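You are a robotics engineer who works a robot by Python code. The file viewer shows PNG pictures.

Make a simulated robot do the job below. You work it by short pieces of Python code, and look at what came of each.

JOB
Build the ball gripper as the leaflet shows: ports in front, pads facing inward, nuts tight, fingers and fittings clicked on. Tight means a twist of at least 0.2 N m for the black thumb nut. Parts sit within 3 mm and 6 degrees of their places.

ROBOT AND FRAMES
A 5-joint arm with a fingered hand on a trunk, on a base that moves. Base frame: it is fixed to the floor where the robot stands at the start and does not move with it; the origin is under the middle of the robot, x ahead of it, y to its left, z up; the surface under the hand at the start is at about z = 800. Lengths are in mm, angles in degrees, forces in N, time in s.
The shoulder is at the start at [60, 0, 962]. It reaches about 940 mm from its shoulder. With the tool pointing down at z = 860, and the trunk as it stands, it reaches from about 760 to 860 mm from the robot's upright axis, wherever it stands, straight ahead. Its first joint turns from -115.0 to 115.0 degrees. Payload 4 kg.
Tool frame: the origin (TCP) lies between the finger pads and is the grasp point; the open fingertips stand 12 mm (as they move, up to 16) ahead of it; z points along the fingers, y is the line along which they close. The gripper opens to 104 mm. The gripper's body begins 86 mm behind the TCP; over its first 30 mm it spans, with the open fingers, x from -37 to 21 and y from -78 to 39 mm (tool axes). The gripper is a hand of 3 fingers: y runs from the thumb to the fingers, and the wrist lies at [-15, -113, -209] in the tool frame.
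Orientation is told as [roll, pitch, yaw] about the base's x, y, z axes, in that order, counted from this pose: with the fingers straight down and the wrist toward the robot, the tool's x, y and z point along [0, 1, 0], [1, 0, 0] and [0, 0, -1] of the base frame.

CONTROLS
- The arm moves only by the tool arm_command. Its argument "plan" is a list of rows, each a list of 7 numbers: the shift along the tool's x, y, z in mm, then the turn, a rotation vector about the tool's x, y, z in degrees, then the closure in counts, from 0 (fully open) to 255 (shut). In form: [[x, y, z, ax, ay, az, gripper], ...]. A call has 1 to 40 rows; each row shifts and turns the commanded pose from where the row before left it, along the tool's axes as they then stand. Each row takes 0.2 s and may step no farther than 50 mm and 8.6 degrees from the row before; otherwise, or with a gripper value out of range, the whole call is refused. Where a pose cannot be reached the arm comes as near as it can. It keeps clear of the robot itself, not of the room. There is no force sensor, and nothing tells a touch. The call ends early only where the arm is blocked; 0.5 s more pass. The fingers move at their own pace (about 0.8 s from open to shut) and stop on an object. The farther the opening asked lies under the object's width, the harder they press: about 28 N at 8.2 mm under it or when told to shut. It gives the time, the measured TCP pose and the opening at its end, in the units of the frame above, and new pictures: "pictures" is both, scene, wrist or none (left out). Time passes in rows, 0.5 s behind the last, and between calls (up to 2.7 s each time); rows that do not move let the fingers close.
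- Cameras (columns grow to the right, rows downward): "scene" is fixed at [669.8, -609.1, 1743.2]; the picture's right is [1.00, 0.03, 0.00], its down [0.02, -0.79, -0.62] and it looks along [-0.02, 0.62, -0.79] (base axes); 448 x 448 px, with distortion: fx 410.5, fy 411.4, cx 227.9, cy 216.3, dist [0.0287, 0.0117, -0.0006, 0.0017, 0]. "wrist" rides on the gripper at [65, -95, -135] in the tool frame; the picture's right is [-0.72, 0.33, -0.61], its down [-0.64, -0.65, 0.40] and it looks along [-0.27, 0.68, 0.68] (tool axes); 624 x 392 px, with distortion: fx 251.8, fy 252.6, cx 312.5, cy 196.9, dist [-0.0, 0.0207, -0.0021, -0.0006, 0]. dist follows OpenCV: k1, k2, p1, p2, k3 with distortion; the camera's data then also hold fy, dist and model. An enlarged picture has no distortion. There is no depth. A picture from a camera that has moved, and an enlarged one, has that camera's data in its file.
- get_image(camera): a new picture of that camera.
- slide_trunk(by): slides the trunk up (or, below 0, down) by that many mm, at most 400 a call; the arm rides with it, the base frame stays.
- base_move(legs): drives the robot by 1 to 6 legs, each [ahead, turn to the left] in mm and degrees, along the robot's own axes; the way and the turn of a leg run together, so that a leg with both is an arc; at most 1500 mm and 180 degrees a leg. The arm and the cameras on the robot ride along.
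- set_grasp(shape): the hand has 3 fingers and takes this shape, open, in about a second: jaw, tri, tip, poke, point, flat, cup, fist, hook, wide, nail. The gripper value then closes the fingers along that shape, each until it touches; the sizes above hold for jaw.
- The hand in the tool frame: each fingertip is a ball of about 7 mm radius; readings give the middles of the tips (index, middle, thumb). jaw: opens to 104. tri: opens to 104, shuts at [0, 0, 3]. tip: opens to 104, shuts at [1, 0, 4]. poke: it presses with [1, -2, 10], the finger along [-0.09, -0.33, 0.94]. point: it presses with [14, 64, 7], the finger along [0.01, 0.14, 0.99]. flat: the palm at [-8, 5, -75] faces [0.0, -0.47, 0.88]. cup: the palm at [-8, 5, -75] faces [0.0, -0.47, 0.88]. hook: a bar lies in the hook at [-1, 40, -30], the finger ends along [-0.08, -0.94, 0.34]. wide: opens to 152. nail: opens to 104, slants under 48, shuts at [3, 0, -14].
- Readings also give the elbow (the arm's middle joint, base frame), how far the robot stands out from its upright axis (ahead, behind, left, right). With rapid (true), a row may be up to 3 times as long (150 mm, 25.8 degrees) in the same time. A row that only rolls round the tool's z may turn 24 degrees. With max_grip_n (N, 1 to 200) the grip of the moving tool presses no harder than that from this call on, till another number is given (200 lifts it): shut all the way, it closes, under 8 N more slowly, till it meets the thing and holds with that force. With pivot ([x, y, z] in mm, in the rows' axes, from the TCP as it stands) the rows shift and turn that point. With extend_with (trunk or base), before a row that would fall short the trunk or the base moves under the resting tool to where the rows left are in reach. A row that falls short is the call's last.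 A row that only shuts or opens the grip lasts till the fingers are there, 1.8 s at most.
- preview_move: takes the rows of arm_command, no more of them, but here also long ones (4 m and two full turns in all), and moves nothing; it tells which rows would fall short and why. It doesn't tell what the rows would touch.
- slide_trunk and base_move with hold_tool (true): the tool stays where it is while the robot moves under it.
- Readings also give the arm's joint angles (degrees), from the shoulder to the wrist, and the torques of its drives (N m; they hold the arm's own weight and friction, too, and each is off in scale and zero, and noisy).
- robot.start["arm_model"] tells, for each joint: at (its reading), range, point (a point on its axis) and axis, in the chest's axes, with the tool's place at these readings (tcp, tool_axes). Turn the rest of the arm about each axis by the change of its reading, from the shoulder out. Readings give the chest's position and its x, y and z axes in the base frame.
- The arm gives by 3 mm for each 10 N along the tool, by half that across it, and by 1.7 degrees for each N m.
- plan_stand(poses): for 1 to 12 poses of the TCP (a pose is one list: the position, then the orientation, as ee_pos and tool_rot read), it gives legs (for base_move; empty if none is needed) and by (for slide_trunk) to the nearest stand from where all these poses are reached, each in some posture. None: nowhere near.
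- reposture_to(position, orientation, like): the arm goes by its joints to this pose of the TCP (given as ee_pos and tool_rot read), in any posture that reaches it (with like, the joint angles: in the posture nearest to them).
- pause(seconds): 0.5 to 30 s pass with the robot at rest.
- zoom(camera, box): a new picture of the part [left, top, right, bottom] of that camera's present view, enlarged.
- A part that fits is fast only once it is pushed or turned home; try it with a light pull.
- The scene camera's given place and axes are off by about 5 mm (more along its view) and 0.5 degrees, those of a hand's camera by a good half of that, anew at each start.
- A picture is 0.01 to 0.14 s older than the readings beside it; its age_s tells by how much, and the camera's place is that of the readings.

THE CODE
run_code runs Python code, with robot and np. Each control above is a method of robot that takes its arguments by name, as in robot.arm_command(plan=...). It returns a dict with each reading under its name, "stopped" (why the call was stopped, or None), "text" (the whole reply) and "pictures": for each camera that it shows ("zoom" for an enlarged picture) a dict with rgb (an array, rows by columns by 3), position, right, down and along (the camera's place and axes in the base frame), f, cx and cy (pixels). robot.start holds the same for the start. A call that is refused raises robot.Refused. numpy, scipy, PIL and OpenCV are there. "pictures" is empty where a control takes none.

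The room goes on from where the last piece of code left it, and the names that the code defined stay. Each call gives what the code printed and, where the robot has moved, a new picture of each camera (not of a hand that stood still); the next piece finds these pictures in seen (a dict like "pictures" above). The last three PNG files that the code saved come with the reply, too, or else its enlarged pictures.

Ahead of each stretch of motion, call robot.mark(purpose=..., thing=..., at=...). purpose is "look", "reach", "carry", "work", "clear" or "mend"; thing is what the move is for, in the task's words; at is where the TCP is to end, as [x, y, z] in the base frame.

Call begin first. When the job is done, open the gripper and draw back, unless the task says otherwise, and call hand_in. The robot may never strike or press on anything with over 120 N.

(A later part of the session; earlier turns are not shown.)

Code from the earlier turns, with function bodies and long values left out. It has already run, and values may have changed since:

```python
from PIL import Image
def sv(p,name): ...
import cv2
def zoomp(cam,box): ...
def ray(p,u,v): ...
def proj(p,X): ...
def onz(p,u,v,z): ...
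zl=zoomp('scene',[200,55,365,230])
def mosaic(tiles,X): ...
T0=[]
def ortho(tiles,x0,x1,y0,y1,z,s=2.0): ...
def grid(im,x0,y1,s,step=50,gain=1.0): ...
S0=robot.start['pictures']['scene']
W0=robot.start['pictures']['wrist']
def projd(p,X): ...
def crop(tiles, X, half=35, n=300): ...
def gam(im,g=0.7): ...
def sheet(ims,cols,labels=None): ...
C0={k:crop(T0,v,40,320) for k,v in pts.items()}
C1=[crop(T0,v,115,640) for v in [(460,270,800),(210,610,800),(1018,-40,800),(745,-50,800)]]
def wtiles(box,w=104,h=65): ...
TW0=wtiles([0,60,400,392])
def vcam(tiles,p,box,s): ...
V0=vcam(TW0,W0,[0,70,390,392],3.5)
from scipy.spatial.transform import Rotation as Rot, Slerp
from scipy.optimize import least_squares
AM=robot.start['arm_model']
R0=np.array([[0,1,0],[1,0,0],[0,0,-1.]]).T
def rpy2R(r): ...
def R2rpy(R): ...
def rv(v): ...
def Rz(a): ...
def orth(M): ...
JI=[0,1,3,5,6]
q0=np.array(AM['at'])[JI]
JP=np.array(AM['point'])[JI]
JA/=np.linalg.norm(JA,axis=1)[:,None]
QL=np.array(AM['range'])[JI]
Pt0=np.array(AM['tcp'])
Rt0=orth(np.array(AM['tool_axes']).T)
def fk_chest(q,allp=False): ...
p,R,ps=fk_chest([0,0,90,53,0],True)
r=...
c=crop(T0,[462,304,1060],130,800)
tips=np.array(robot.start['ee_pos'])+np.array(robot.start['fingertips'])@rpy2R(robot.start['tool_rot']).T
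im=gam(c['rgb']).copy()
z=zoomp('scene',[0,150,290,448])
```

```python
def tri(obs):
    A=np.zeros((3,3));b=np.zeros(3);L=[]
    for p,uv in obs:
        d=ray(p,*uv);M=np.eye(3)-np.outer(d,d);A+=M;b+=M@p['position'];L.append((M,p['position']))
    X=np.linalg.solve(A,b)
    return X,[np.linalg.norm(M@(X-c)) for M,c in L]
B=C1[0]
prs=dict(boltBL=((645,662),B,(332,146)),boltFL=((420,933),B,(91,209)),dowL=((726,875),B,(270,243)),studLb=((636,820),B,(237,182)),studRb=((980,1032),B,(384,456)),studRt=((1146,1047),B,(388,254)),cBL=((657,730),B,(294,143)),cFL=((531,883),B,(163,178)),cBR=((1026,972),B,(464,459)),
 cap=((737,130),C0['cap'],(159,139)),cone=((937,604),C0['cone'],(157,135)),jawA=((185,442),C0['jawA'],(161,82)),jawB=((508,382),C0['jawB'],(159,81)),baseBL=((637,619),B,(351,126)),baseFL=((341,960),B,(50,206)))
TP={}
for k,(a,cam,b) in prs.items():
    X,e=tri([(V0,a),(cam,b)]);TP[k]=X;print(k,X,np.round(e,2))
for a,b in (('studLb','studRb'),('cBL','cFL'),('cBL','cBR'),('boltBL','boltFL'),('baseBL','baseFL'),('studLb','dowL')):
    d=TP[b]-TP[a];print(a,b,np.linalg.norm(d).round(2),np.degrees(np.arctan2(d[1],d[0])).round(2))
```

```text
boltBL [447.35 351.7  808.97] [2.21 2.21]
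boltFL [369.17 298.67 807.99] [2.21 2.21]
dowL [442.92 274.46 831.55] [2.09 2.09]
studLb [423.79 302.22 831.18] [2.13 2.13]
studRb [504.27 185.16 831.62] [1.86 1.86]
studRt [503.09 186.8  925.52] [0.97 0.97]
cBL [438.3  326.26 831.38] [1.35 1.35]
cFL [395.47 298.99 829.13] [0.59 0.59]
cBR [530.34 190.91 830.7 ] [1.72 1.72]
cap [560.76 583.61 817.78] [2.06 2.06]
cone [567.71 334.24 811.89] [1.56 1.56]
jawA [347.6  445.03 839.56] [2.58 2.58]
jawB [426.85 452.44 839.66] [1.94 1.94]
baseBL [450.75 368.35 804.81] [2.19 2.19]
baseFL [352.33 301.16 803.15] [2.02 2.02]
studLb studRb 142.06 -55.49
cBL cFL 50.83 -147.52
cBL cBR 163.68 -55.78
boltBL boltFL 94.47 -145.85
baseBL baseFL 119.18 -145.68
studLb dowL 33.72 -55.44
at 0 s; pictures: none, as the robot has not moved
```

```python
zb=z
for nm,uv,zz in [('chestFL',(138,100),862),('chestFmid',(128,215),862),('chestFR',(40,340),862),('chest FL low',(160,165),800),('chestFR low',(72,372),780),('ring',(25,232),862),('colFL',(152,402),250),('colFR',(92,598),250),('baseF',(368,480),200),('baseR',(165,728),200),('leg',(300,195),0)]:
    print(nm,onz(zb,uv[0]/1.8,uv[1]/1.8,zz))
AZ=34.5
U_=np.array([np.sin(np.radians(AZ)),-np.cos(np.radians(AZ)),0]);V_=np.array([np.cos(np.radians(AZ)),np.sin(np.radians(AZ)),0])
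def uv_(p): return np.array([p[0]*U_[0]+p[1]*U_[1],p[0]*V_[0]+p[1]*V_[1]])
def xy_(u,v,z=0): return u*U_+v*V_+np.array([0,0,z])
for nm,p in dict(edge0=(0,620),corner=(730,-435),back=(1000,310),back2=(1240,-30),leafL=(570,395),leafR=(862,95),foot=(998,225)).items(): print(nm,uv_(p))
# leaflet top corners: rectangle condition
a=onz(zl,27,250,800);b=onz(zl,274,443,800);e=(b-a)/np.linalg.norm(b-a)
for nm,base,px in(('TL',a,(115,20)),('TR',b,(413,198))):
    d=ray(zl,*px);t=((base-zl['position'])@e)/(d@e);X=zl['position']+t*d;print(nm,uv_(X),X[2])
print(uv_(a),uv_(b))
s=robot.start['pictures']['scene']
for nm,px,zz in (('side table corner',(262,447),700),('side2',(385,350),700),('side table corner',(262,447),500),('side2',(385,350),500),('leg',(362,372),0),('bag',(40,115),0)): print(nm,zz,uv_(onz(s,*px,zz)))
# heights and positions of round parts from the single scene view (bottom rim on z=800)
def cyl(c,top,bot_y,w):
    # top: centre pixel of the top face; bot_y: lowest pixel row of the bottom rim; w: width in px
    X=onz(c,top[0],bot_y,800); L=(X-c['position'])@c['along']; r=w/2*L/c['f']
    h=X-c['position'];h[2]=0;h/=np.linalg.norm(h); Xc=X+h*r
    d=ray(c,*top);t=((Xc-c['position'])@h)/(d@h);return Xc,2*r,(c['position']+t*d)[2]-800
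for k,a in dict(dowA=((154,140),194,42),dowB=((153,146),188,41),spring=((158,137),213,122),nutA=((160,150),214,106),nutB=((160,138),206,104),cap=((159,139),228,155),cone=((157,135),203,81),piston=((156,70),246,131)).items():
    X,d,h=cyl(C0[k],*a);print(k,X,uv_(X),'d',round(d,1),'h',round(h,1))
```

```text
chestFL [130.59 179.32 862.  ]
chestFmid [165.64  28.81 862.  ]
chestFR [ 128.66 -111.83  862.  ]
chest FL low [144.51 141.29 800.  ]
chestFR low [121.46 -99.71 780.  ]
ring [ 72.46   5.97 862.  ]
colFL [-46.64 134.75 250.  ]
colFR [ -43.69 -148.04  250.  ]
baseF [277.51  44.52 200.  ]
baseR [  76.69 -290.66  200.  ]
leg [ -5.63 709.95   0.  ]
edge0 [-510.96  351.17]
corner [771.97 355.23]
back [310.93 999.71]
back2 [ 727.07 1004.92]
leafL [ -2.68 693.48]
leafR [409.95 764.21]
foot [379.85 949.92]
TL [-30.75 841.81] 1065.0346825875295
TR [384.56 910.71] 1064.8228730417968
[ -6.18 695.43] [409.   765.11]
side table corner 700 [785.26 360.67]
side2 700 [779.34 755.79]
side table corner 500 [766.83 390.14]
side2 500 [759.78 861.  ]
leg 0 [724.48 974.82]
bag 0 [-1680.47   367.85]
dowA [920.75  68.22 800.  ] [465.3  797.45] d 10.4 h 15.1
dowB [ 912.11 -264.24  800.  ] [734.39 602.03] d 10.2 h 14.1
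spring [1053.48  125.91  800.  ] [492.93 939.52] d 30.2 h 11.3
nutA [ 724.93 -294.14  800.  ] [653.02 430.83] d 26.4 h 10.6
nutB [177.43 447.09 800.  ] [-267.96  399.46] d 25.8 h 11.3
cap [559.64 586.67 800.  ] [-166.51  793.51] d 38.2 h 13.0
cone [566.95 330.69 800.  ] [ 48.59 654.54] d 20.1 h 13.8
piston [353.91 209.4  800.  ] [ 27.88 410.27] d 32.2 h 45.5
at 0 s; pictures: none, as the robot has not moved
```

```python
ST=dict(robot.start); LOG=[]
def upd(r):
    for k,v in r.items():
        if k not in('pictures','text'): ST[k]=v
    LOG.append({k:v for k,v in r.items() if k not in('pictures','text')})
    return r
def chest():
    A=np.array(ST['chest axes'],float); return np.array(ST['chest position'],float),np.degrees(np.arctan2(A[0][1]-A[1][0],A[0][0]+A[1][1]))
def meas(): return np.array(ST['ee_pos'],float),rpy2R(ST['tool_rot'])
def qnow(): return np.array(ST['joint angles'],float)[JI]
_,_,PS0=fk_chest([0,0,0,0,0],True)
L1=PS0[2]-PS0[1];L2=PS0[3]-PS0[2]
l1=np.hypot(L1[0],L1[2]);l2=np.hypot(L2[0],L2[2]);a1=np.degrees(np.arctan2(L1[0],L1[2]));a2=np.degrees(np.arctan2(L2[0],L2[2]))
def local(beta,q7):
    p,R,ps=fk_chest([0,0,0,beta,q7],True); return p-ps[3],R
def ik(P,beta,q7,ch=None):
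    c,h=ch or chest()
    d,R=local(beta,q7); x=Rz(-h)@(np.asarray(P,float)-c)-np.array([60,0,0.])
    rho=np.hypot(x[0],x[1]); a=np.degrees(np.arctan2(x[1],x[0])-np.arcsin(np.clip(d[1]/rho,-1,1)))
    rr=np.sqrt(max(rho**2-d[1]**2,0))-d[0]; zz=x[2]-d[2]; D=np.hypot(rr,zz)
    e=np.degrees(np.arccos(np.clip((D*D-l1*l1-l2*l2)/(2*l1*l2),-1,1)))
    t1=np.degrees(np.arctan2(rr,zz)-np.arctan2(l2*np.sin(np.radians(e)),l1+l2*np.cos(np.radians(e))))
    q2=t1-a1; q4=e+a1-a2
    q=np.array([-a,q2,q4,beta-q2-q4,q7])
    ok=bool(D<l1+l2-3 and np.all(q>QL[:,0]+1) and np.all(q<QL[:,1]-1))
    return q,Rz(h+a)@R,ok
def fit_or(P,Rd,w=(1,1,1),ch=None,x0=None):
    # nearest reachable (beta,q7) to the wanted orientation; w weights errors about base x,y,z
    f=lambda x:np.array(w)*Rot.from_matrix(ik(P,x[0],x[1],ch)[1]@Rd.T).as_rotvec()
    if x0 is None: x0=(CMD['b'],CMD['r'])
    s=least_squares(f,x0);return s.x,np.degrees(Rot.from_matrix(ik(P,*s.x,ch)[1]@Rd.T).as_rotvec())
def level(P,yaw,ch=None,x0=(143,0),pitch=0):
    # closing line level (or pitched), pointing along base azimuth yaw
    yd=Rz(yaw)@np.array([np.cos(np.radians(pitch)),0,-np.sin(np.radians(pitch))])
    s=least_squares(lambda x:ik(P,x[0],x[1],ch)[1][:,1]-yd,x0);return s.x
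def sync():
    q=qnow();P,R=meas();c,h=chest();pf,Rf=fk_chest(q)
    CMD.update(P=P.copy(),b=q[1]+q[2]+q[3],r=q[4]);CMD['R']=ik(P,CMD['b'],CMD['r'])[1]
CMD=dict(g=0.);sync()
def gv(gap): return float(np.clip(255*(1-gap/104.),0,255))
def mkrows(wps,v=45,w=7.5,rad=35,ease=True):
    # wps: list of (P,beta,q7,g); corners are rounded; returns rows and poses
    K=[np.r_[CMD['P'],CMD['b'],CMD['r'],CMD['g']]]
    for p in wps:
        k=K[-1].copy();k[:3]=p[0]
        for i in (1,2,3):
            if len(p)>i and p[i] is not None:k[2+i]=p[i]
        K.append(k)
    pts=[K[0]]
    for i in range(1,len(K)-1):
        la=np.linalg.norm(K[i][:3]-K[i-1][:3]);lb=np.linalg.norm(K[i+1][:3]-K[i][:3])
        A=K[i]+(K[i-1]-K[i])*min(0.5,rad/max(la,1e-6));Bq=K[i]+(K[i+1]-K[i])*min(0.5,rad/max(lb,1e-6))
        pts+=[(1-t)**2*A+2*t*(1-t)*K[i]+t*t*Bq for t in np.linspace(0,1,9)]
    pts.append(K[-1]);D=[pts[0]]
    for a,b in zip(pts[:-1],pts[1:]):
        n=max(1,int(max(np.linalg.norm(b[:3]-a[:3])/10,np.abs(b[3:5]-a[3:5]).max()/2)));D+=[a+(b-a)*t for t in np.arange(1,n+1)/n]
    D=np.array(D);Rs=[ik(d[:3],d[3],d[4])[1] for d in D]
    c=np.r_[0,np.cumsum([max(np.linalg.norm(D[i+1,:3]-D[i,:3])/v,np.degrees(Rot.from_matrix(Rs[i].T@Rs[i+1]).magnitude())/w,1e-7) for i in range(len(D)-1)])]
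    Tt=c[-1]
    if ease and Tt>1.2:
        n=int(np.ceil(Tt+1.2));sp=np.ones(n);sp[0]=0.55;sp[-1]=0.45
        if n>3: sp[-2]=0.8
    else: n=max(1,int(np.ceil(Tt)));sp=np.ones(n)
    s=np.cumsum(sp)/sp.sum()*Tt
    out=np.stack([np.interp(s,c,D[:,j]) for j in range(6)],1)
    rows=[];P=CMD['P'];R=CMD['R'];poses=[]
    for o in out:
        q,Rn,ok=ik(o[:3],o[3],o[4])
        if not ok: print('IK limit',o,q)
        rows.append([float(x) for x in np.r_[R.T@(o[:3]-P),np.degrees(Rot.from_matrix(R.T@Rn).as_rotvec()),np.clip(o[5],0,255)]]);P=o[:3];R=Rn;poses.append((o,Rn))
    return rows,poses
def report():
    P,R=meas();e=np.degrees(Rot.from_matrix(R@CMD['R'].T).as_rotvec())
    print('t',ST['clock'],'P',P,'uv',uv_(P),'P-cmd',P-CMD['P'],'rot err',e,'gap',ST['finger_gap'],'tips',ST['fingertips'],'stop',ST.get('stopped'))
def run(rows,poses,quiet=False,**kw):
    for i in range(0,len(rows),40):
        r=upd(robot.arm_command(plan=rows[i:i+40],**kw))
        o,Rn=poses[min(i+39,len(rows)-1)];CMD.update(P=o[:3].copy(),b=o[3],r=o[4],g=o[5],R=Rn)
        if r['stopped']: print('STOPPED',r['text']);sync();raise RuntimeError('stopped')
    if not quiet: report()
    return r
def go(wps,v=45,w=7.5,rad=35,quiet=False,**kw):
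    rows,poses=mkrows(wps,v,w,rad);return run(rows,poses,quiet,**kw)
def grip(g,n=1,quiet=False,**kw):
    o=np.r_[CMD['P'],CMD['b'],CMD['r'],g];return run([[0,0,0,0,0,0,float(g)]]*n,[(o,CMD['R'])]*n,quiet,**kw)
def mark(purpose,thing,at): robot.mark(purpose=purpose,thing=thing,at=[round(float(a),1) for a in at])
def simlegs(legs,c=None,h=None,n=12):
    if c is None:c,h=chest()
    c=np.array(c,float);tr=[]
    for d,t in legs:
        for i in range(n):
            k=np.sinc(t/n/360);h+=t/n/2;c=c+Rz(h)@[d/n*k,0,0];h+=t/n/2;tr.append((c.copy(),h))
    return tr
def showlegs(legs):
    c0,h0=chest();tr=simlegs(legs);Pl=Rz(-h0)@(CMD['P']-c0)
    ch=np.array([[145,150,0],[145,-150,0],[170,0,0],[-210,150,0],[-210,-150,0]]);col=np.array([[-40,145,0],[-40,-145,0],[-215,145,0],[-215,-145,0]])
    print('max v chest',max(uv_(c+Rz(h)@p)[1] for c,h in tr for p in ch).round(),'column',max(uv_(c+Rz(h)@p)[1] for c,h in tr for p in col).round())
    print('hand',[tuple(uv_(c+Rz(h)@Pl).round().astype(int).tolist()) for c,h in tr[3::4]])
    c,h=tr[-1];print('end',uv_(c),'heading',round(h-AZ,1),'shoulder',uv_(c+Rz(h)@[60,0,0]));return c,h
def drive(legs,**kw):
    r=upd(robot.base_move(legs=[[float(a),float(b)] for a,b in legs],**kw));sync();c,h=chest();print('base',uv_(c),c[2],'heading',round(h-AZ,2));report();return r
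legs=[[50,-55],[350,28]]
ch=showlegs(legs)
for nm,P in dict(B=[912,-264,812],A=[921,68,812],L=[443,274,845],R=[485,212,845]).items(): print(nm,ik(P,143,0,ch)[0],ik(P,143,0,ch)[2])
print(ik(CMD['P'],CMD['b'],CMD['r']))
```

```text
max v chest 311.0 column 218.0
hand [(196, 534), (365, 457), (501, 331), (561, 412), (608, 501), (639, 597)]
end [377.52 109.77] heading -61.5 shoulder [430.25 138.4 ]
B [-26.7   24.15 113.21   5.64   0.  ] True
A [-57.11  38.52  88.45  16.03   0.  ] True
L [-106.63   20.93  111.52   10.55    0.  ] True
R [-100.67   13.8   122.13    7.07    0.  ] True
(array([-35.3 ,   0.66, 107.17,  35.27,   0.8 ]), array([[-0.57,  0.82, -0.01],
       [ 0.82,  0.57,  0.01],
       [ 0.01, -0.  , -1.  ]]), True)
at 0 s; pictures: none, as the robot has not moved
```

```python
VIEWS={'start':dict(tiles=TW0,full=W0,P=meas()[0],R=meas()[1])}
mark('reach','dowel',[912,-264,812])
r=upd(robot.set_grasp(shape='tri'));print(r['text'])
r=drive(legs);print(r['text'])
```

```text
clock: 0.9
ee_pos: [462.1, 304.5, 1019.0]
tool_rot: [0.5, 0.0, 34.7]
finger_gap: 101.8
shape: tri
fingertips: [[8.3, 58.0, 2.3], [-9.1, 58.9, 3.3], [0.1, -59.1, 1.3]]
joint angles: [-35.3, 0.7, 0.0, 107.1, 0.0, 35.3, 0.8]
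joint torques: [0.07, -9.19, 0.26, -7.62, 0.07, -0.68, 0.01]
elbow: [95.7, 21.9, 1299.1]
trunk travel left (down, up): [-475.0, 515.0]
robot x, y, heading: [2.5, 1.1, 0.1]
stands out: [535.0, 286.0, 355.0, 326.0]
chest position: [0.1, 0.6, 962.4]
chest axes: [[1.0, 0.0, 0.0], [0.0, 1.0, -0.0001], [0.0, 0.0001, 1.0]]
base [348.49 105.22] 962.5 heading -62.52
t 9.9 P [ 835.3 -176.8 1019.8] uv [618.82 588.25] P-cmd [0. 0. 0.] rot err [0.01 0.01 0.1 ] gap 101.7 tips [[9.0, 57.4, 3.2], [-9.1, 58.9, 3.3], [0.1, -59.1, 1.3]] stop stopped in leg 2: the robot was blocked (the scanner: something stands in the base's way); the commanded pose is now the measured one
clock: 9.9
ee_pos: [835.3, -176.8, 1019.8]
tool_rot: [0.5, 0.0, 6.7]
finger_gap: 101.7
shape: tri
fingertips: [[9.0, 57.4, 3.2], [-9.1, 58.9, 3.3], [0.1, -59.1, 1.3]]
joint angles: [-35.3, 0.7, 0.0, 107.0, 0.0, 35.3, 0.8]
joint torques: [0.0, -9.19, 0.24, -7.77, 0.01, -0.68, 0.03]
elbow: [378.0, -253.5, 1302.5]
trunk travel left (down, up): [-475.0, 515.0]
robot x, y, heading: [283.0, -227.6, -27.8]
stands out: [536.0, 286.0, 356.0, 326.0]
chest position: [284.1, -227.6, 962.5]
chest axes: [[0.8828, -0.4698, 0.0], [0.4698, 0.8828, -0.0001], [0.0001, 0.0001, 1.0]]
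stopped in leg 2: the robot was blocked (the scanner: something stands in the base's way); the commanded pose is now the measured one
at 10 s; pictures: scene, wrist
```

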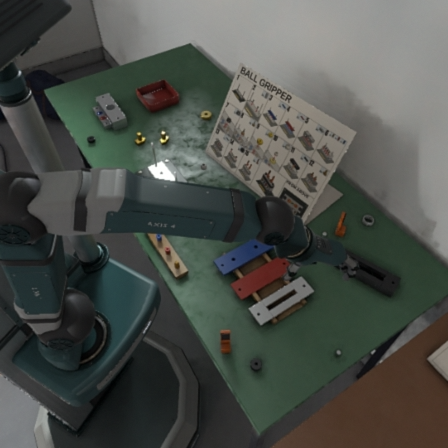

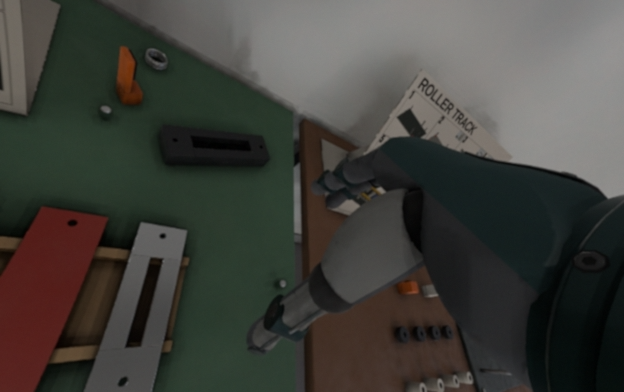

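```python
for nm,P in dict(B=[912,-264,812],A=[921,68,812],L=[443,274,845],R=[485,212,845]).items(): print(nm,ik(P,143,0)[0],ik(P,143,0)[2])
def wview(name,box):
    full=robot.get_image(camera='wrist')['pictures']['wrist']
    VIEWS[name]=dict(tiles=wtiles(box),full=full,P=meas()[0],R=meas()[1],tips=np.array(ST['fingertips']));return VIEWS[name]
v=wview('v1',[0,20,320,392])
V1=vcam(v['tiles'],v['full'],[0,20,320,392],3.0)
Image.fromarray(gam(V1['rgb'])).save('a.png')
z=zoomp('scene',[120,260,420,448]);Image.fromarray(cv2.resize(gam(z['rgb'],0.5),None,fx=1.6,fy=1.6)).save('b.png')
```

```text
B [-25.69  26.82 108.78   7.39   0.  ] True
A [-55.73  39.67  86.41  16.92   0.  ] True
L [-105.11   18.69  114.96    9.35    0.  ] True
R [-98.7   11.91 124.82   6.27   0.  ] True
at 10 s; pictures: a.png, b.png
```

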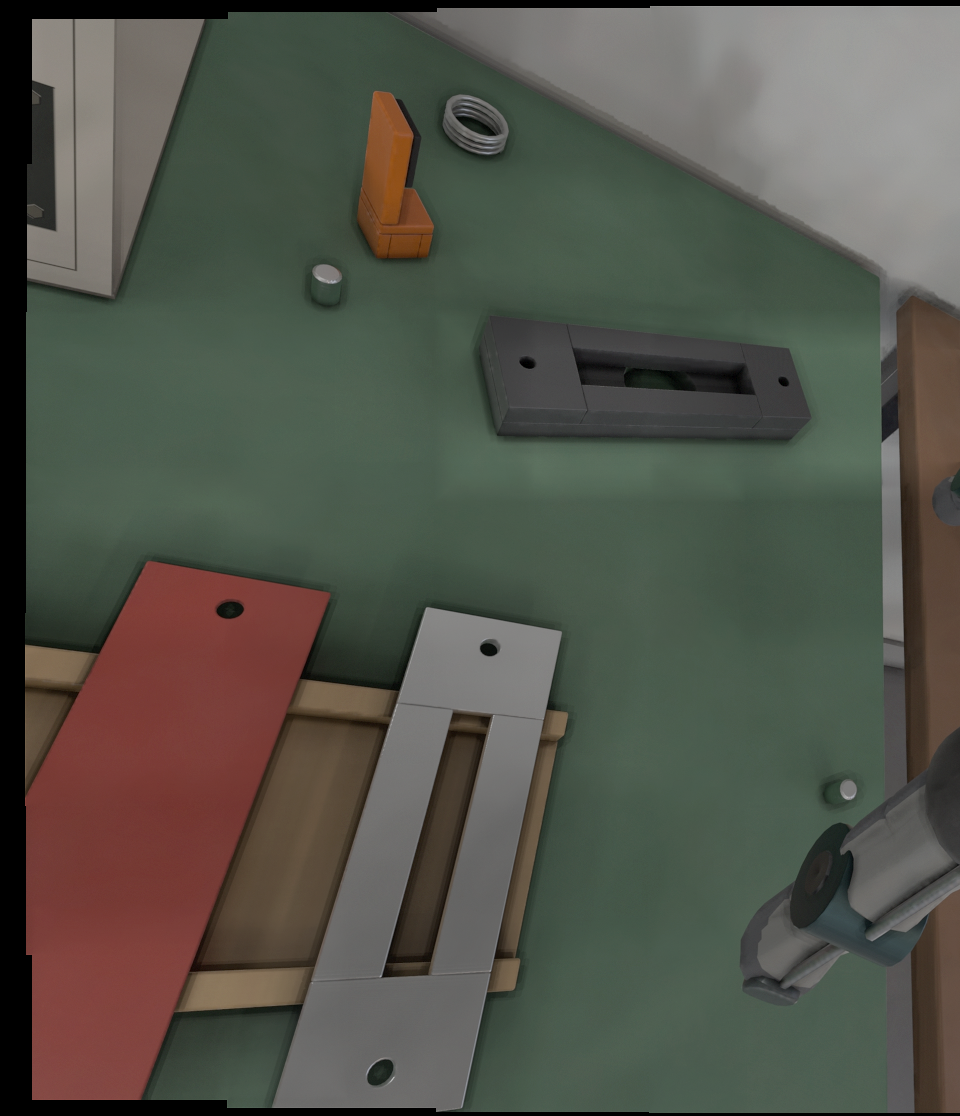

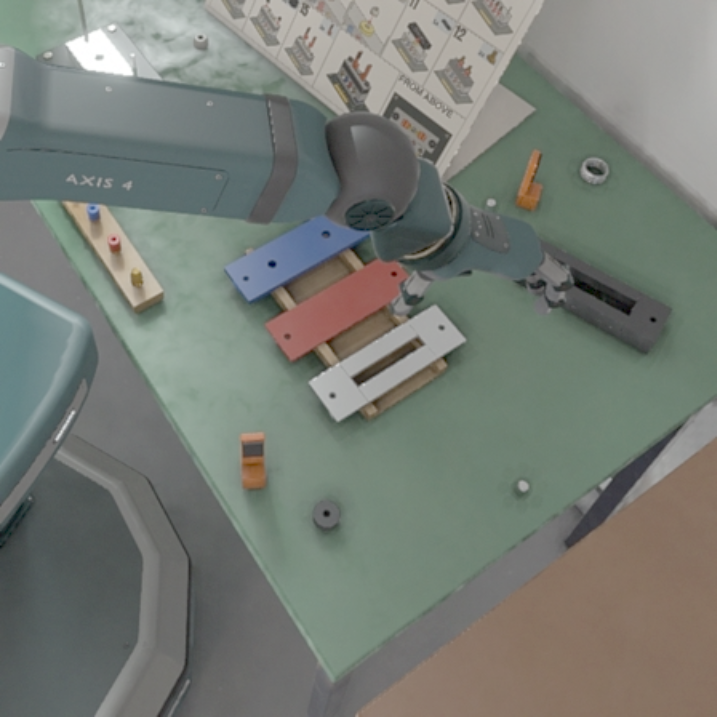

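```python
from scipy import ndimage as ndi
def cover(tiles,P):
    P=np.asarray(P).reshape(-1,3);out=[]
    for t in tiles:
        uv=proj(t,P);h_,w_=t['rgb'].shape[:2]
        if uv[:,0].max()>0 and uv[:,0].min()<w_ and uv[:,1].max()>0 and uv[:,1].min()<h_: out.append(t)
    return out
def patch(tiles,X,half,s=10,ang=AZ-90):
    n=int(2*half*s)|1;g=(np.arange(n)-(n-1)/2)/s;A,Bq=np.meshgrid(g,-g);R=Rz(ang)
    P=np.array(X,float)+A[...,None]*R[:,0]+Bq[...,None]*R[:,1]
    return mosaic(cover(tiles,P[::max(1,n//6),::max(1,n//6)]) or tiles[:1],P)
def fitcirc(tiles,X,r0,dr=0.8,srch=4,s=10,arc=None,sign=0):
    half=r0+dr+srch+2;im=patch(tiles,X,half,s);n=im.shape[0];c0=(n-1)/2
    f=np.sqrt(im.astype(np.float32));f=cv2.GaussianBlur(f,(0,0),1.2)
    gx=cv2.Sobel(f,cv2.CV_32F,1,0);gy=cv2.Sobel(f,cv2.CV_32F,0,1)
    th=np.radians(np.linspace(*(arc or(0,360)),72,endpoint=False));cs,sn=np.cos(th),-np.sin(th)
    def G(px,py):
        px=px.astype(np.float32);py=py.astype(np.float32)
        a=cv2.remap(gx,px,py,cv2.INTER_LINEAR)*cs[:,None]+cv2.remap(gy,px,py,cv2.INTER_LINEAR)*sn[:,None]
        return np.linalg.norm(a,axis=-1) if sign==0 else np.clip(sign*a.sum(-1),0,None)
    gs=np.arange(-srch*s,srch*s+1,1.5);CX,CY=[a.ravel() for a in np.meshgrid(c0+gs,c0+gs)];best=(-1,)
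    for r in np.arange((r0-dr)*s,(r0+dr)*s+.1,1.5):
        sc=np.sqrt(G(CX[:,None]+r*cs,CY[:,None]+r*sn)).mean(1);i=sc.argmax()
        if sc[i]>best[0]:best=(sc[i],CX[i],CY[i],r)
    x=np.array(best[1:])
    for it in range(2):
        o=np.arange(-3,3.1,0.25);rr=x[2]+o[:,None];g=G(x[0]+rr*cs,x[1]+rr*sn);w=np.clip(g-0.6*g.max(0),0,None)+1e-9
        re=(rr*w).sum(0)/w.sum(0);ex,ey=x[0]+re*cs,x[1]+re*sn;wt=np.sqrt(g.max(0)/g.max())
        x=least_squares(lambda p:np.r_[wt*(np.hypot(ex-p[0],ey-p[1])-p[2]),0.01*(p[2]-r0*s)/max(dr,0.001)],x,loss='soft_l1',f_scale=0.5).x
    Xo=np.array(X,float)+U_*(x[0]-c0)/s-V_*(x[1]-c0)/s
    k=220/n;v=cv2.resize(gam(im,0.6),(220,220),interpolation=cv2.INTER_CUBIC)
    for a,b in zip(cs[::4],sn[::4]): cv2.circle(v,(int((x[0]+x[2]*a+.5)*k-.5+.5),int((x[1]+x[2]*b+.5)*k)),1,(255,0,255),-1)
    return Xo,x[2]/s,v
OBS=[]  # (view, landmark, x, y) in the nominal camera frame
def addobs(view,name,X):
    f=VIEWS[view]['full'];d=np.asarray(X)-f['position'];A=orth(np.array([f['right'],f['down'],f['along']]).T);d=A.T@d
    OBS[:]=[o for o in OBS if not(o[0]==view and o[1]==name)];OBS.append((view,name,d[0]/d[2],d[1]/d[2]))
VIEWS['S']=dict(tiles=T0,full=S0)
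jobs=[]
def J(view,name,cam,px,z,r,**kw): jobs.append((view,name,onz(cam,*px,z),r,kw))
def dojobs(cols=7):
    ims=[];lb=[]
    for view,name,X,r,kw in jobs:
        Xo,ro,v=fitcirc(VIEWS[view]['tiles'],X,r,**kw);addobs(view,name,Xo);ims.append(v);lb.append(f'{view} {name} {2*ro:.1f}')
    jobs.clear();Image.fromarray(sheet(ims,min(cols,len(ims)),lb)).save('a.png')
for nm,a,cam,b,z_,r_ in [('redB',(230,609),C1[3],(472,237),822,4),('covB',(489,647),C1[3],(632,377),824,4),('covF',(380,1072),C1[3],(333,623),824,4),('blkL',(527,362),C1[2],(115,293),828,4),('blkR',(783,381),C1[2],(517,308),828,4),('dowA',(326,274),C0['dowA'],(154,140),815,4.3),('dowB',(848,789),C0['dowB'],(153,146),815,4.3)]:
    J('v1',nm,V1,a,z_,r_);J('S',nm,cam,b,z_,r_)
for nm,a,cam,b,z_,r_ in [('dowL',(726,875),B,(270,243),831,5.5),('cap',(737,130),C0['cap'],(159,139),814,6.5),('cone',(937,604),C0['cone'],(157,135),814,4.3)]:
    J('start',nm,V0,a,z_,r_);J('S',nm,cam,b,z_,r_)
J('S','dowR',B,(346,383),831,5.5)
dojobs()
```

```text
at 10 s; pictures: a.png
```

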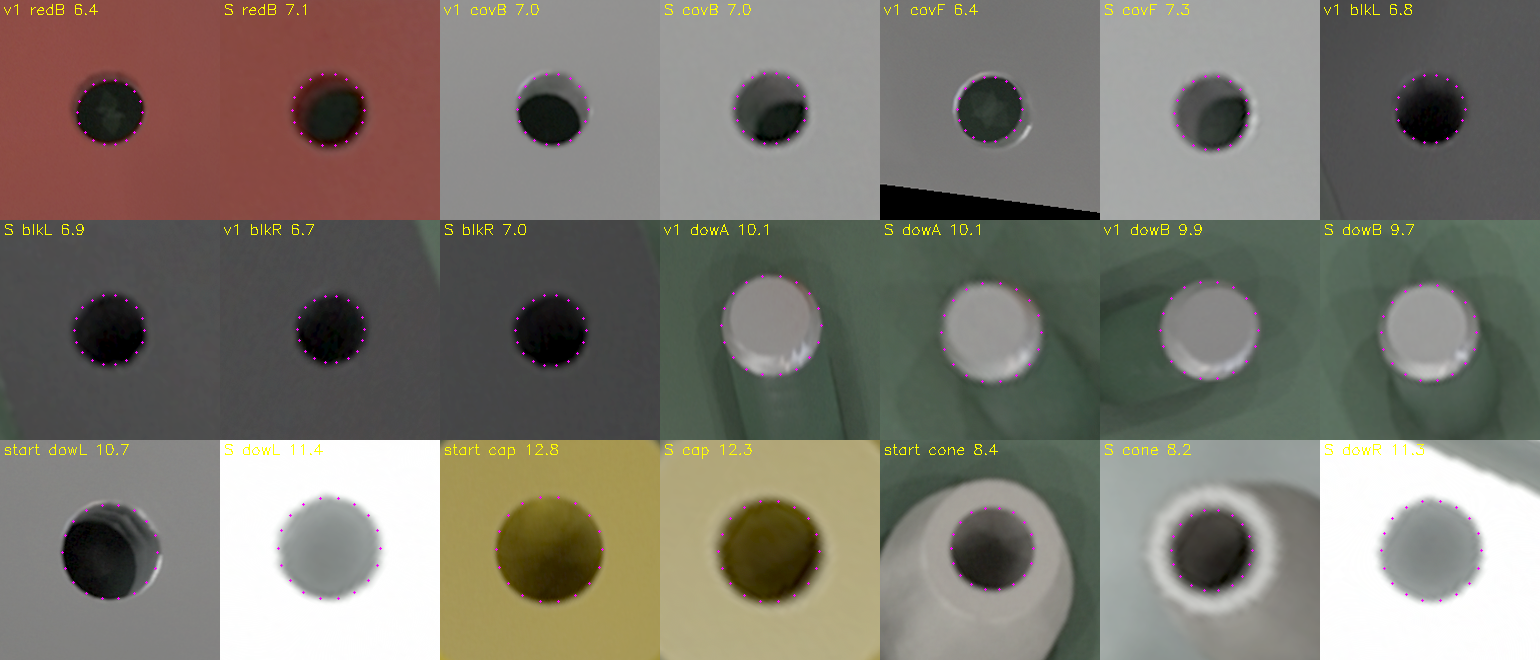

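```python
for k,(a,cam,b) in prs.items():
    if k in('boltBL','boltFL','jawA','jawB','studRt','baseBL','baseFL'):
        addobs('start',k,V0['position']+300*ray(V0,*a));addobs('S',k,cam['position']+300*ray(cam,*b))
for nm,a,cam,b in [('covBL',(426,607),C1[3],(606,313)),('redBL',(146,561),C1[3],(449,177)),('redBR',(331,593),C1[3],(544,264))]:
    addobs('v1',nm,V1['position']+300*ray(V1,*a));addobs('S',nm,cam['position']+300*ray(cam,*b))
LM={};CAL=dict(S=np.zeros(6),W=np.zeros(6),V={});EXTRA=[]
def camA(f): return orth(np.array([f['right'],f['down'],f['along']]).T)
def campose(view,cal=None):
    cal=cal or CAL;f=VIEWS[view]['full'];A=VIEWS[view].setdefault('A',camA(f));c=f['position']
    if view[0]=='S': return c+cal['S'][:3],A@rv(cal['S'][3:])
    d=cal['V'].get(view,np.zeros(6));P=VIEWS[view]['P'];Rt=VIEWS[view]['R'];Rd=rv(d[3:])
    return P+d[:3]+Rd@(c+Rt@cal['W'][:3]-P),Rd@A@rv(cal['W'][3:])
def oray(o,cal=None):
    c,A=campose(o[0],cal);d=A@[o[2],o[3],1];return c,d/np.linalg.norm(d)
def trirays(rs):
    A=np.zeros((3,3));b=np.zeros(3)
    for c,d in rs:M=np.eye(3)-np.outer(d,d);A+=M;b+=M@c
    return np.linalg.solve(A,b)
def ba(verbose=True):
    names=sorted({o[1] for o in OBS if sum(p[1]==o[1] for p in OBS)>1});ob=[o for o in OBS if o[1] in names]
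    vs=sorted({o[0] for o in ob if o[0][0]!='S'});allv=sorted({o[0] for o in ob})
    x0=np.r_[CAL['S'],CAL['W'],np.ravel([CAL['V'].get(v,np.zeros(6)) for v in vs]),np.ravel([trirays([oray(o) for o in ob if o[1]==n]) for n in names])]
    li=np.array([names.index(o[1]) for o in ob]);vi=np.array([allv.index(o[0]) for o in ob]);xy=np.array([o[2:] for o in ob]);sg=np.array([0.3 if o[0][0]=='S' else 0.2 for o in ob])
    def un(x): return dict(S=x[:6],W=x[6:12],V={v:x[12+6*i:18+6*i] for i,v in enumerate(vs)}),x[12+6*len(vs):].reshape(-1,3)
    def res(x,raw=False):
        cal,X=un(x);cp=[campose(v,cal) for v in allv];C=np.array([c[0] for c in cp])[vi];A=np.array([c[1] for c in cp])[vi]
        d=np.einsum('nij,ni->nj',A,X[li]-C);e=(d[:,:2]/d[:,2:]-xy)*np.array([1000. if o[0][0]=='S' else 300. for o in ob])[:,None]
        if raw:return e
        L=dict(zip(names,X));e=e/sg[:,None];e=e/np.sqrt(np.sqrt(1+(e**2).sum(1,keepdims=True)/4))
        return np.r_[e.ravel(),x[:6]/[4,4,5,.4,.4,.4],x[6:12]/[2,2,2,.25,.25,.25],np.ravel([cal['V'][v]/[.4,.4,.4,.08,.08,.08] for v in vs]),[z for f in EXTRA for z in np.atleast_1d(f(L,cal))]]
    s=least_squares(res,x0);cal,X=un(s.x);CAL.update(cal);LM.update(zip(names,X));sd=np.sqrt(np.diag(np.linalg.inv(s.jac.T@s.jac)));e=res(s.x,True)
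    if verbose:
        print('S',CAL['S'],sd[:6]);print('W',CAL['W'],sd[6:12]);print('rms',np.sqrt((e**2).mean()),[(o[0],o[1],ee.round(1).tolist()) for o,ee in zip(ob,e) if np.abs(ee).max()>0.6])
        for v in vs[-4:]:print(v,CAL['V'][v])
    return dict(zip(names,sd[12+6*len(vs):].reshape(-1,3)))
sd=ba()
for k in LM:print(k,LM[k],sd[k])
```

```text
S [-3.59  4.23 -5.99  0.21  0.3   0.02] [2.98 2.44 3.58 0.17 0.16 0.14]
W [-0.63  1.47 -0.96  0.01  0.07 -0.24] [1.84 1.85 1.92 0.2  0.18 0.13]
rms 0.10020184203012927 []
start [-0.06  0.04  0.09 -0.01  0.02  0.02]
v1 [ 0.1  -0.08 -0.06 -0.02 -0.02 -0.01]
baseBL [453.99 368.7  807.81] [2.21 2.53 2.4 ]
baseFL [356.24 301.08 807.81] [2.01 2.32 2.41]
blkL [953.92  -3.85 826.51] [2.93 2.64 3.35]
blkR [1070.42  -83.03  826.19] [3.29 2.66 3.22]
boltBL [450.63 352.05 812.11] [2.18 2.49 2.37]
boltFL [373.06 298.78 812.37] [2.02 2.32 2.38]
cap [564.27 586.81 817.27] [2.67 3.23 2.72]
cone [570.55 334.77 814.66] [2.32 2.6  2.3 ]
covB [849.38 -93.66 819.02] [2.47 2.28 3.18]
covBL [845.41 -66.18 817.85] [2.48 2.34 3.3 ]
covF [ 733.22 -172.69  818.06] [2.15 2.03 3.  ]
dowA [921.98  72.22 816.35] [2.96 3.05 3.84]
dowB [ 911.72 -259.18  814.88] [2.56 2.35 2.9 ]
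dowL [446.12 274.93 835.1 ] [2.06 2.32 2.24]
jawA [351.44 444.56 842.78] [2.15 2.66 2.66]
jawB [429.96 453.22 841.01] [2.26 2.67 2.52]
redB [803.57 -28.08 817.13] [2.39 2.44 3.62]
redBL [800.06   1.13 812.88] [2.42 2.65 3.98]
redBR [828.19 -41.4  815.24] [2.46 2.41 3.51]
studRt [505.7  187.62 928.16] [1.97 2.18 2.04]
at 10 s; pictures: none, as the robot has not moved
```

```python
mark('reach','dowel',[912,-259,812])
r=go([([912,-259,890],143,0,gv(36)),([912,-259,845],143,0,gv(30))],rad=40)
def wbox(X,half=40):
    f=robot.get_image(camera='wrist')['pictures']['wrist'];uv=projd(f,X);return [max(0,uv[:,0].min()-half),max(0,uv[:,1].min()-half),min(624,uv[:,0].max()+half),min(392,uv[:,1].max()+half)]
def sview(name,X,half=12):
    uv=projd(S0,X);x0,y0=uv.min(0)-half;x1,y1=uv.max(0)+half;w=72;out=[]
    nx=max(1,int(np.ceil((x1-x0-10)/(w-10))));ny=max(1,int(np.ceil((y1-y0-10)/(w-10))))
    for y in (np.linspace(y0,y1-w,ny) if ny>1 else [(y0+y1-w)/2]):
        for x in (np.linspace(x0,x1-w,nx) if nx>1 else [(x0+x1-w)/2]):
            x=min(max(x,0),448-w);y_=min(max(y,0),448-w);out.append(zoomp('scene',[x,y_,x+w,y_+w]))
    VIEWS[name]=dict(tiles=out,full=S0,P=meas()[0],R=meas()[1],tips=np.array(ST['fingertips']));return VIEWS[name]
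def ctiles(view):
    # tiles with the calibrated camera pose
    c,A=campose(view);A0=VIEWS[view]['A'];M=A@A0.T
    return [dict(t,position=c,right=M@t['right'],down=M@t['down'],along=M@t['along']) for t in VIEWS[view]['tiles']]
def toolpose(view):
    v=VIEWS[view];d=CAL['V'].get(view,np.zeros(6));return v['P']+d[:3],rv(d[3:])@v['R']
def look(view,X,half=40,n=600,tips=True,pts=None,g=0.65):
    c=crop(ctiles(view),X,half,n);im=gam(c['rgb'],g).copy()
    if tips:
        P,R=toolpose(view)
        for t in P+VIEWS[view]['tips']@R.T:
            uv=proj(c,t);cv2.circle(im,(int(uv[0]*16),int(uv[1]*16)),int(16*7*c['f']/np.linalg.norm(t-c['position'])),(255,255,0),1,cv2.LINE_AA,4)
    if pts is not None:
        for uv in proj(c,np.atleast_2d(pts)): cv2.circle(im,(int(uv[0]*16),int(uv[1]*16)),20,(255,0,255),-1,cv2.LINE_AA,4)
    c['im']=im;return c
def show(*cs,name='a.png',cols=None): Image.fromarray(sheet([c['im'] if isinstance(c,dict) else c for c in cs],cols or len(cs))).save(name)
wview('v2',[0,60,400,392]);sview('S2',[CMD['P'],CMD['P']+[0,0,70],LM['dowB']],25)
a=look('v2',CMD['P']+[0,0,-5],55,700,pts=LM['dowB']);b=look('S2',CMD['P']+[0,0,-5],55,700,pts=LM['dowB']);show(a,b)
```

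```text
t 11.6 P [ 912.7 -259.7  845. ] uv [730.98 605.08] P-cmd [ 0.7 -0.7  0. ] rot err [-0.01 -0.09  0.12] gap 33.0 tips [[8.1, 22.1, 3.2], [-9.4, 19.0, 2.8], [1.6, -20.1, 1.8]] stop None
at 12 s; pictures: scene, wrist, a.png
```

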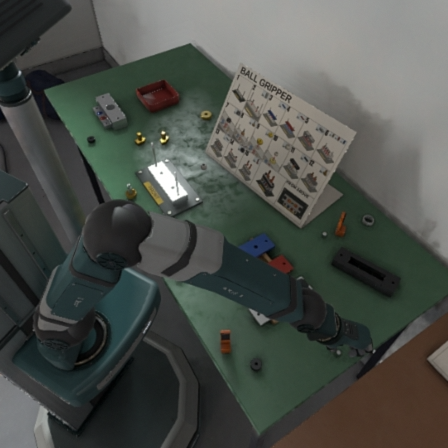

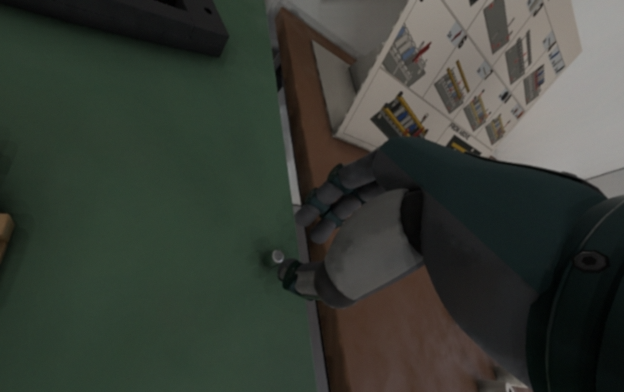

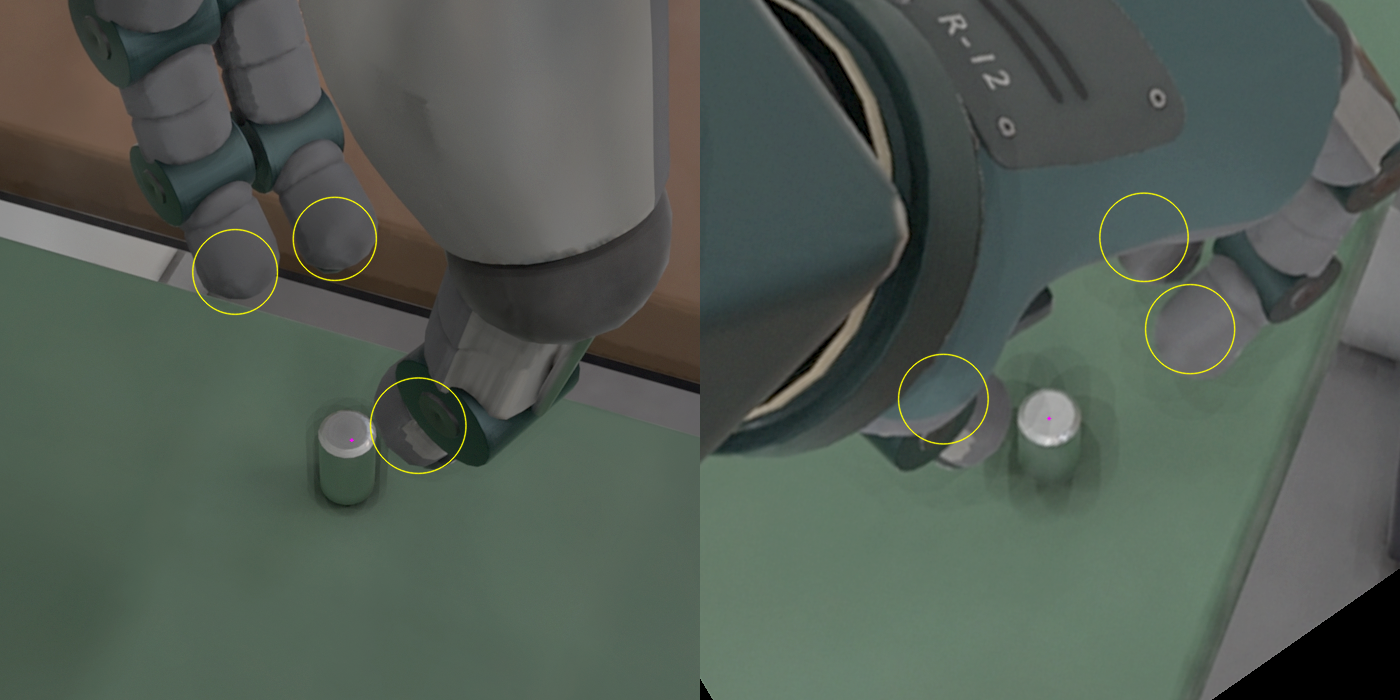

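```python
def JL(view,name,r,X=None,**kw):
    # circle job for a landmark, started from its predicted place
    X=LM[name] if X is None else np.asarray(X,float);c,A=campose(view);A0=VIEWS[view]['A'];d=A0@A.T@(X-c);p=VIEWS[view]['full']['position']
    jobs.append((view,name,p+d*(X[2]-p[2])/d[2],r,kw))
def pxobs(view,cam,px):
    c,A=campose(view);d=A.T@ray(cam,*px);return d[:2]/d[2]
def addpx(view,name,cam,px):
    OBS[:]=[o for o in OBS if not(o[0]==view and o[1]==name)];OBS.append((view,name,*pxobs(view,cam,px)))
def addtip(view,wv,i,cam,px,sg=1.0):
    xy=pxobs(view,cam,px);t=VIEWS[wv]['tips'][i];P=VIEWS[wv]['P'];R=VIEWS[wv]['R']
    def f(L,cal):
        d=cal['V'].get(wv,np.zeros(6));X=P+d[:3]+rv(d[3:])@R@t;c,A=campose(view,cal);e=A.T@(X-c);return (e[:2]-xy*e[2])/sg
    EXTRA.append(f)
for i,px in enumerate([(235,258),(333,229),(420,420)]): addtip('v2','v2',i,a,px)
for i,px in ((1,(503,333)),(2,(264,423))): addtip('S2','v2',i,b,px)
JL('v2','dowB',5)
dojobs()
EXTRA.append(lambda L,c:[(L['dowA'][2]-L['dowB'][2])/0.3,(L['covB'][2]-L['covF'][2])/0.3,(L['blkL'][2]-L['blkR'][2])/0.3,(L['boltBL'][2]-L['boltFL'][2])/0.3,(L['jawA'][2]-L['jawB'][2])/0.3])
sd=ba()
for k in LM:print(k,LM[k],sd[k])
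a=look('v2',LM['dowB']-[0,0,7],16,500,tips=False)
th=np.radians(np.arange(0,360,20));ring=lambda X,r:np.array(X)+r*np.c_[np.cos(th),np.sin(th),0*th]
a=look('v2',LM['dowB']-[0,0,7],16,500,tips=False,pts=np.r_[ring(LM['dowB'],5),ring(LM['dowB']-[0,0,14],5)]);show(a)
```

```text
S [-3.81  6.19 -7.74  0.25  0.21 -0.14] [2.62 1.77 2.93 0.12 0.13 0.08]
W [ 0.35 -0.59 -1.25  0.17  0.03 -0.33] [0.73 0.82 1.05 0.12 0.13 0.11]
rms 0.1182866936869432 []
start [-0.01  0.01  0.03 -0.03  0.03  0.01]
v1 [ 0.33  0.01  0.28 -0.01 -0.05  0.03]
v2 [-0.28 -0.09 -0.25  0.    0.    0.01]
baseBL [451.74 368.81 808.49] [1.04 0.94 1.44]
baseFL [354.28 300.98 808.37] [1.01 0.86 1.47]
blkL [951.37  -2.44 828.48] [0.93 1.03 1.34]
blkR [1067.61  -81.05  828.47] [1.21 0.9  1.33]
boltBL [448.4  352.15 812.85] [1.03 0.91 1.38]
boltFL [371.1  298.73 812.87] [1.   0.85 1.38]
cap [561.16 586.85 818.27] [1.21 1.52 1.63]
cone [568.19 335.22 815.48] [1.04 0.94 1.33]
covB [847.53 -92.29 820.6 ] [0.77 0.78 1.31]
covBL [843.3  -65.05 820.04] [0.79 0.87 1.55]
covF [ 731.92 -171.5   820.52] [0.75 0.61 1.3 ]
dowA [919.77  73.91 817.33] [0.94 1.28 1.19]
dowB [ 910.02 -257.09  817.28] [0.74 0.61 1.15]
dowL [444.13 275.1  835.7 ] [0.98 0.81 1.34]
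jawA [349.05 444.75 842.44] [1.07 1.09 1.65]
jawB [427.31 452.81 842.35] [1.09 1.11 1.64]
redB [801.44 -27.33 819.51] [0.78 1.1  1.92]
redBL [797.82   1.69 815.39] [0.81 1.37 2.29]
redBR [826.02 -40.47 817.52] [0.8  1.   1.76]
studRt [503.84 187.99 928.65] [0.98 0.74 1.25]
at 12 s; pictures: a.png
```

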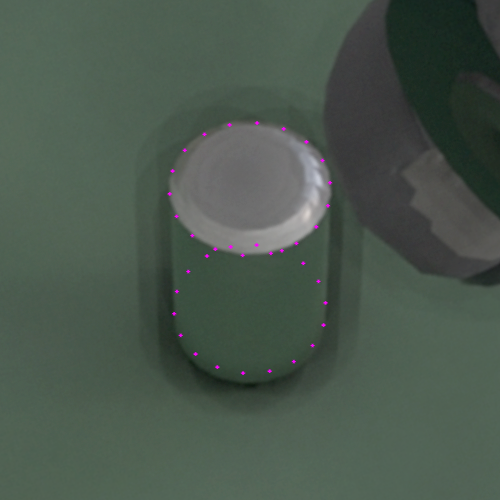

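```python
OFFS=[np.zeros(3),meas()[0]-CMD['P']]
_sync=sync
def sync():
    _sync();OFFS[:]=[np.zeros(3)]
def note_off(): OFFS.append(meas()[0]-CMD['P'])
def off(): return np.mean(OFFS[-4:],0)
def tcp_for(X,t,b=143,r=0):
    P=np.array(X,float)
    for i in range(4):P=np.array(X,float)-ik(P,b,r)[1]@np.array(t,float)
    return P
P=tcp_for([910.0,-257.1,813.8],[-0.4,1.5,2.6])-off();print(P)
go([(P+[0,0,12],143,0,gv(26)),(P,143,0,gv(24))],v=20,rad=5);note_off()
grip(255,max_grip_n=10)
wview('v3',[240,170,380,310])
a=look('v3',CMD['P'],28,600,pts=np.r_[ring(LM['dowB'],5),ring(LM['dowB']-[0,0,14],5)]);show(a)
```

```text
[ 908.16 -256.31  816.4 ]
t 12.7 P [ 909.7 -257.1  817. ] uv [727.14 604.08] P-cmd [ 1.54 -0.79  0.6 ] rot err [ 0.09  0.01 -0.03] gap 25.2 tips [[9.0, 20.3, 3.8], [-8.7, 19.4, 4.5], [0.1, -19.7, 3.1]] stop None
t 14.4 P [ 909.8 -257.2  817.3] uv [727.28 604.11] P-cmd [ 1.64 -0.89  0.9 ] rot err [ 0.09  0.01 -0.03] gap 0.0 tips [[8.9, 0.9, 3.4], [-9.4, 3.2, 2.8], [1.5, -2.6, 1.4]] stop None
at 14 s; pictures: scene, wrist, a.png
```

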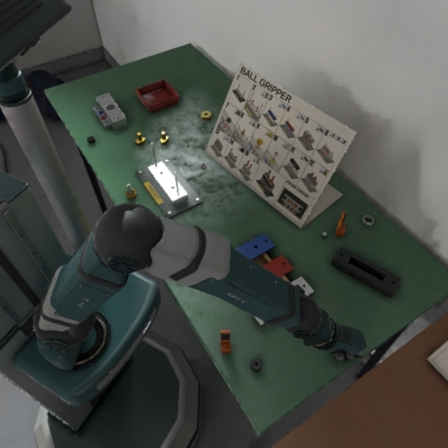

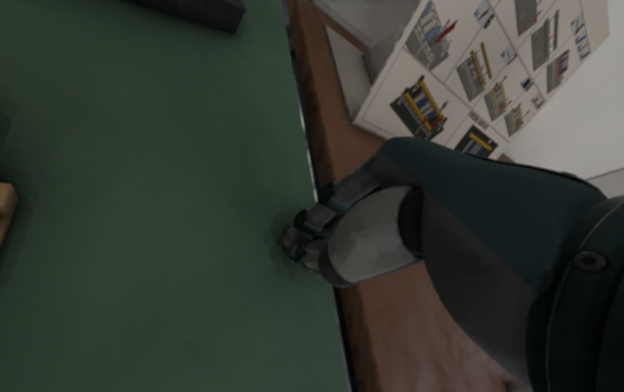

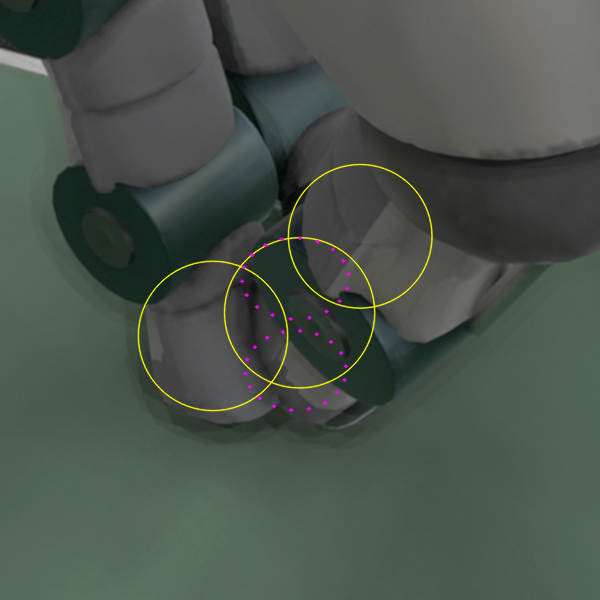

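```python
sview('S3',[CMD['P'],CMD['P']+[0,0,70],LM['dowB']],25)
b=look('S3',CMD['P'],55,700,tips=False,pts=ring(LM['dowB'],5),g=0.55);a=look('v3',CMD['P'],40,700,tips=False,g=0.5);show(a,b)
```

```text
at 14 s; pictures: a.png
```

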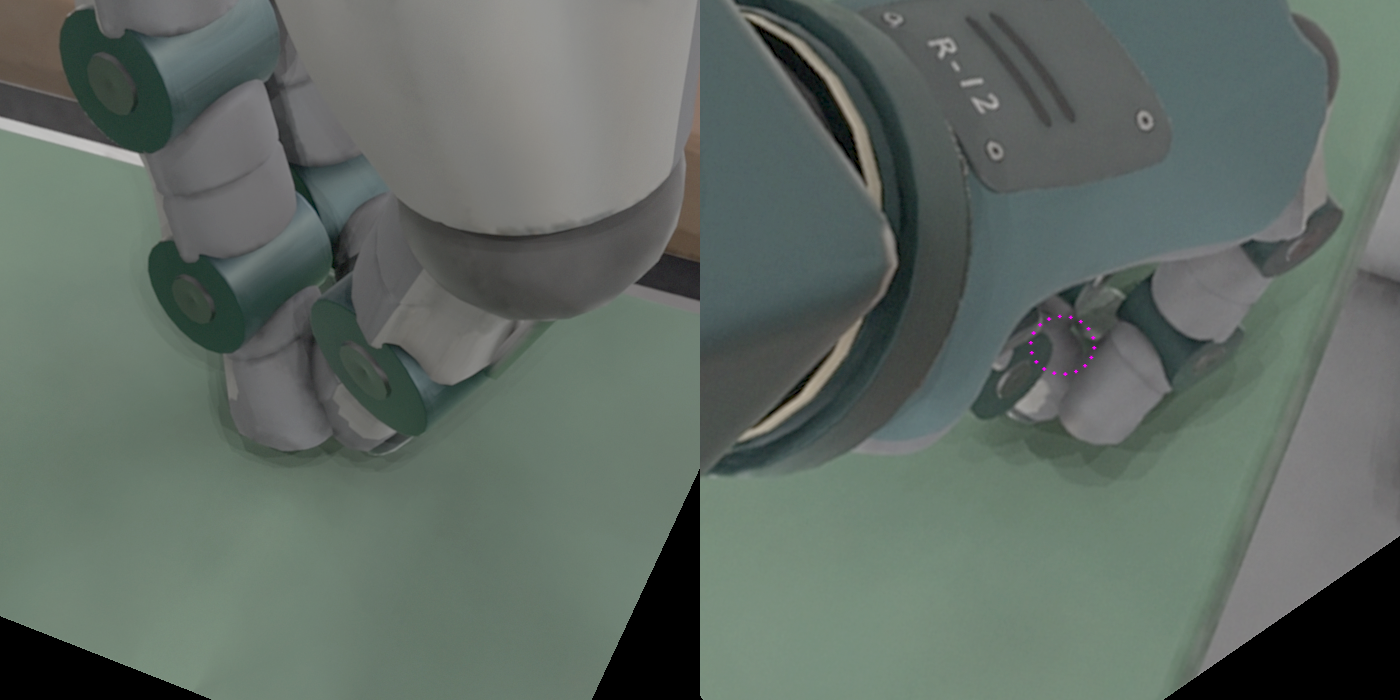

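```python
Xs=onz(b,400,305,812)
b2=look('S3',Xs,20,600,tips=False,g=0.5);show(b2);print(Xs,meas()[1].T@(Xs-meas()[0]))
print(LOG[-1])
```

```text
[ 920.32 -252.87  812.  ] [ 4.61 10.4   5.31]
{'stopped': None, 'clock': 14.4, 'ee_pos': [909.8, -257.2, 817.3], 'tool_rot': [0.1, 0.0, -1.6], 'finger_gap': 0.0, 'shape': 'tri', 'fingertips': [[8.9, 0.9, 3.4], [-9.4, 3.2, 2.8], [1.5, -2.6, 1.4]], 'joint angles': [-26.5, 25.9, 0.0, 109.3, 0.0, 7.9, 0.1], 'joint torques': [0.56, -15.11, 0.42, -6.27, -0.01, -0.55, 0.03], 'elbow': [518.1, -258.8, 1251.3], "joints allow a turn about the tool's z of": [0.0, 0.0], 'trunk travel left (down, up)': [-475.0, 515.0], 'robot x, y, heading': [283.0, -227.6, -27.8], 'stands out': [613.0, 286.0, 326.0, 326.0], 'chest position': [284.1, -227.7, 962.5], 'chest axes': [[0.8828, -0.4697, 0.0], [0.4697, 0.8828, -0.0001], [0.0001, 0.0001, 1.0]]}
at 14 s; pictures: a.png
```

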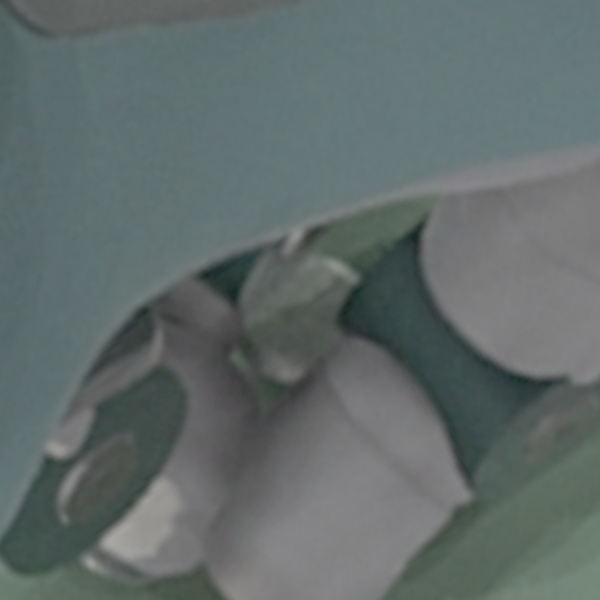

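```python
note_off()
mark('mend','dowel',CMD['P']+[0,0,30])
go([(CMD['P']+[0,0,30],)],v=10);note_off()
wview('v4',[240,170,380,310]);sview('S4',[CMD['P'],LM['dowB']],20)
a=look('v4',CMD['P']-[0,0,10],40,700,tips=False,g=0.5);b=look('S4',CMD['P']-[0,0,5],35,700,tips=False,g=0.5);show(a,b)
```

```text
t 15.8 P [ 910.3 -257.7  846.5] uv [727.98 604.24] P-cmd [ 2.14 -1.39  0.1 ] rot err [ 0.09 -0.09 -0.04] gap 0.0 tips [[7.9, 1.2, 3.5], [-9.3, 2.0, 2.7], [1.5, -2.6, 1.4]] stop None
at 16 s; pictures: scene, wrist, a.png
```

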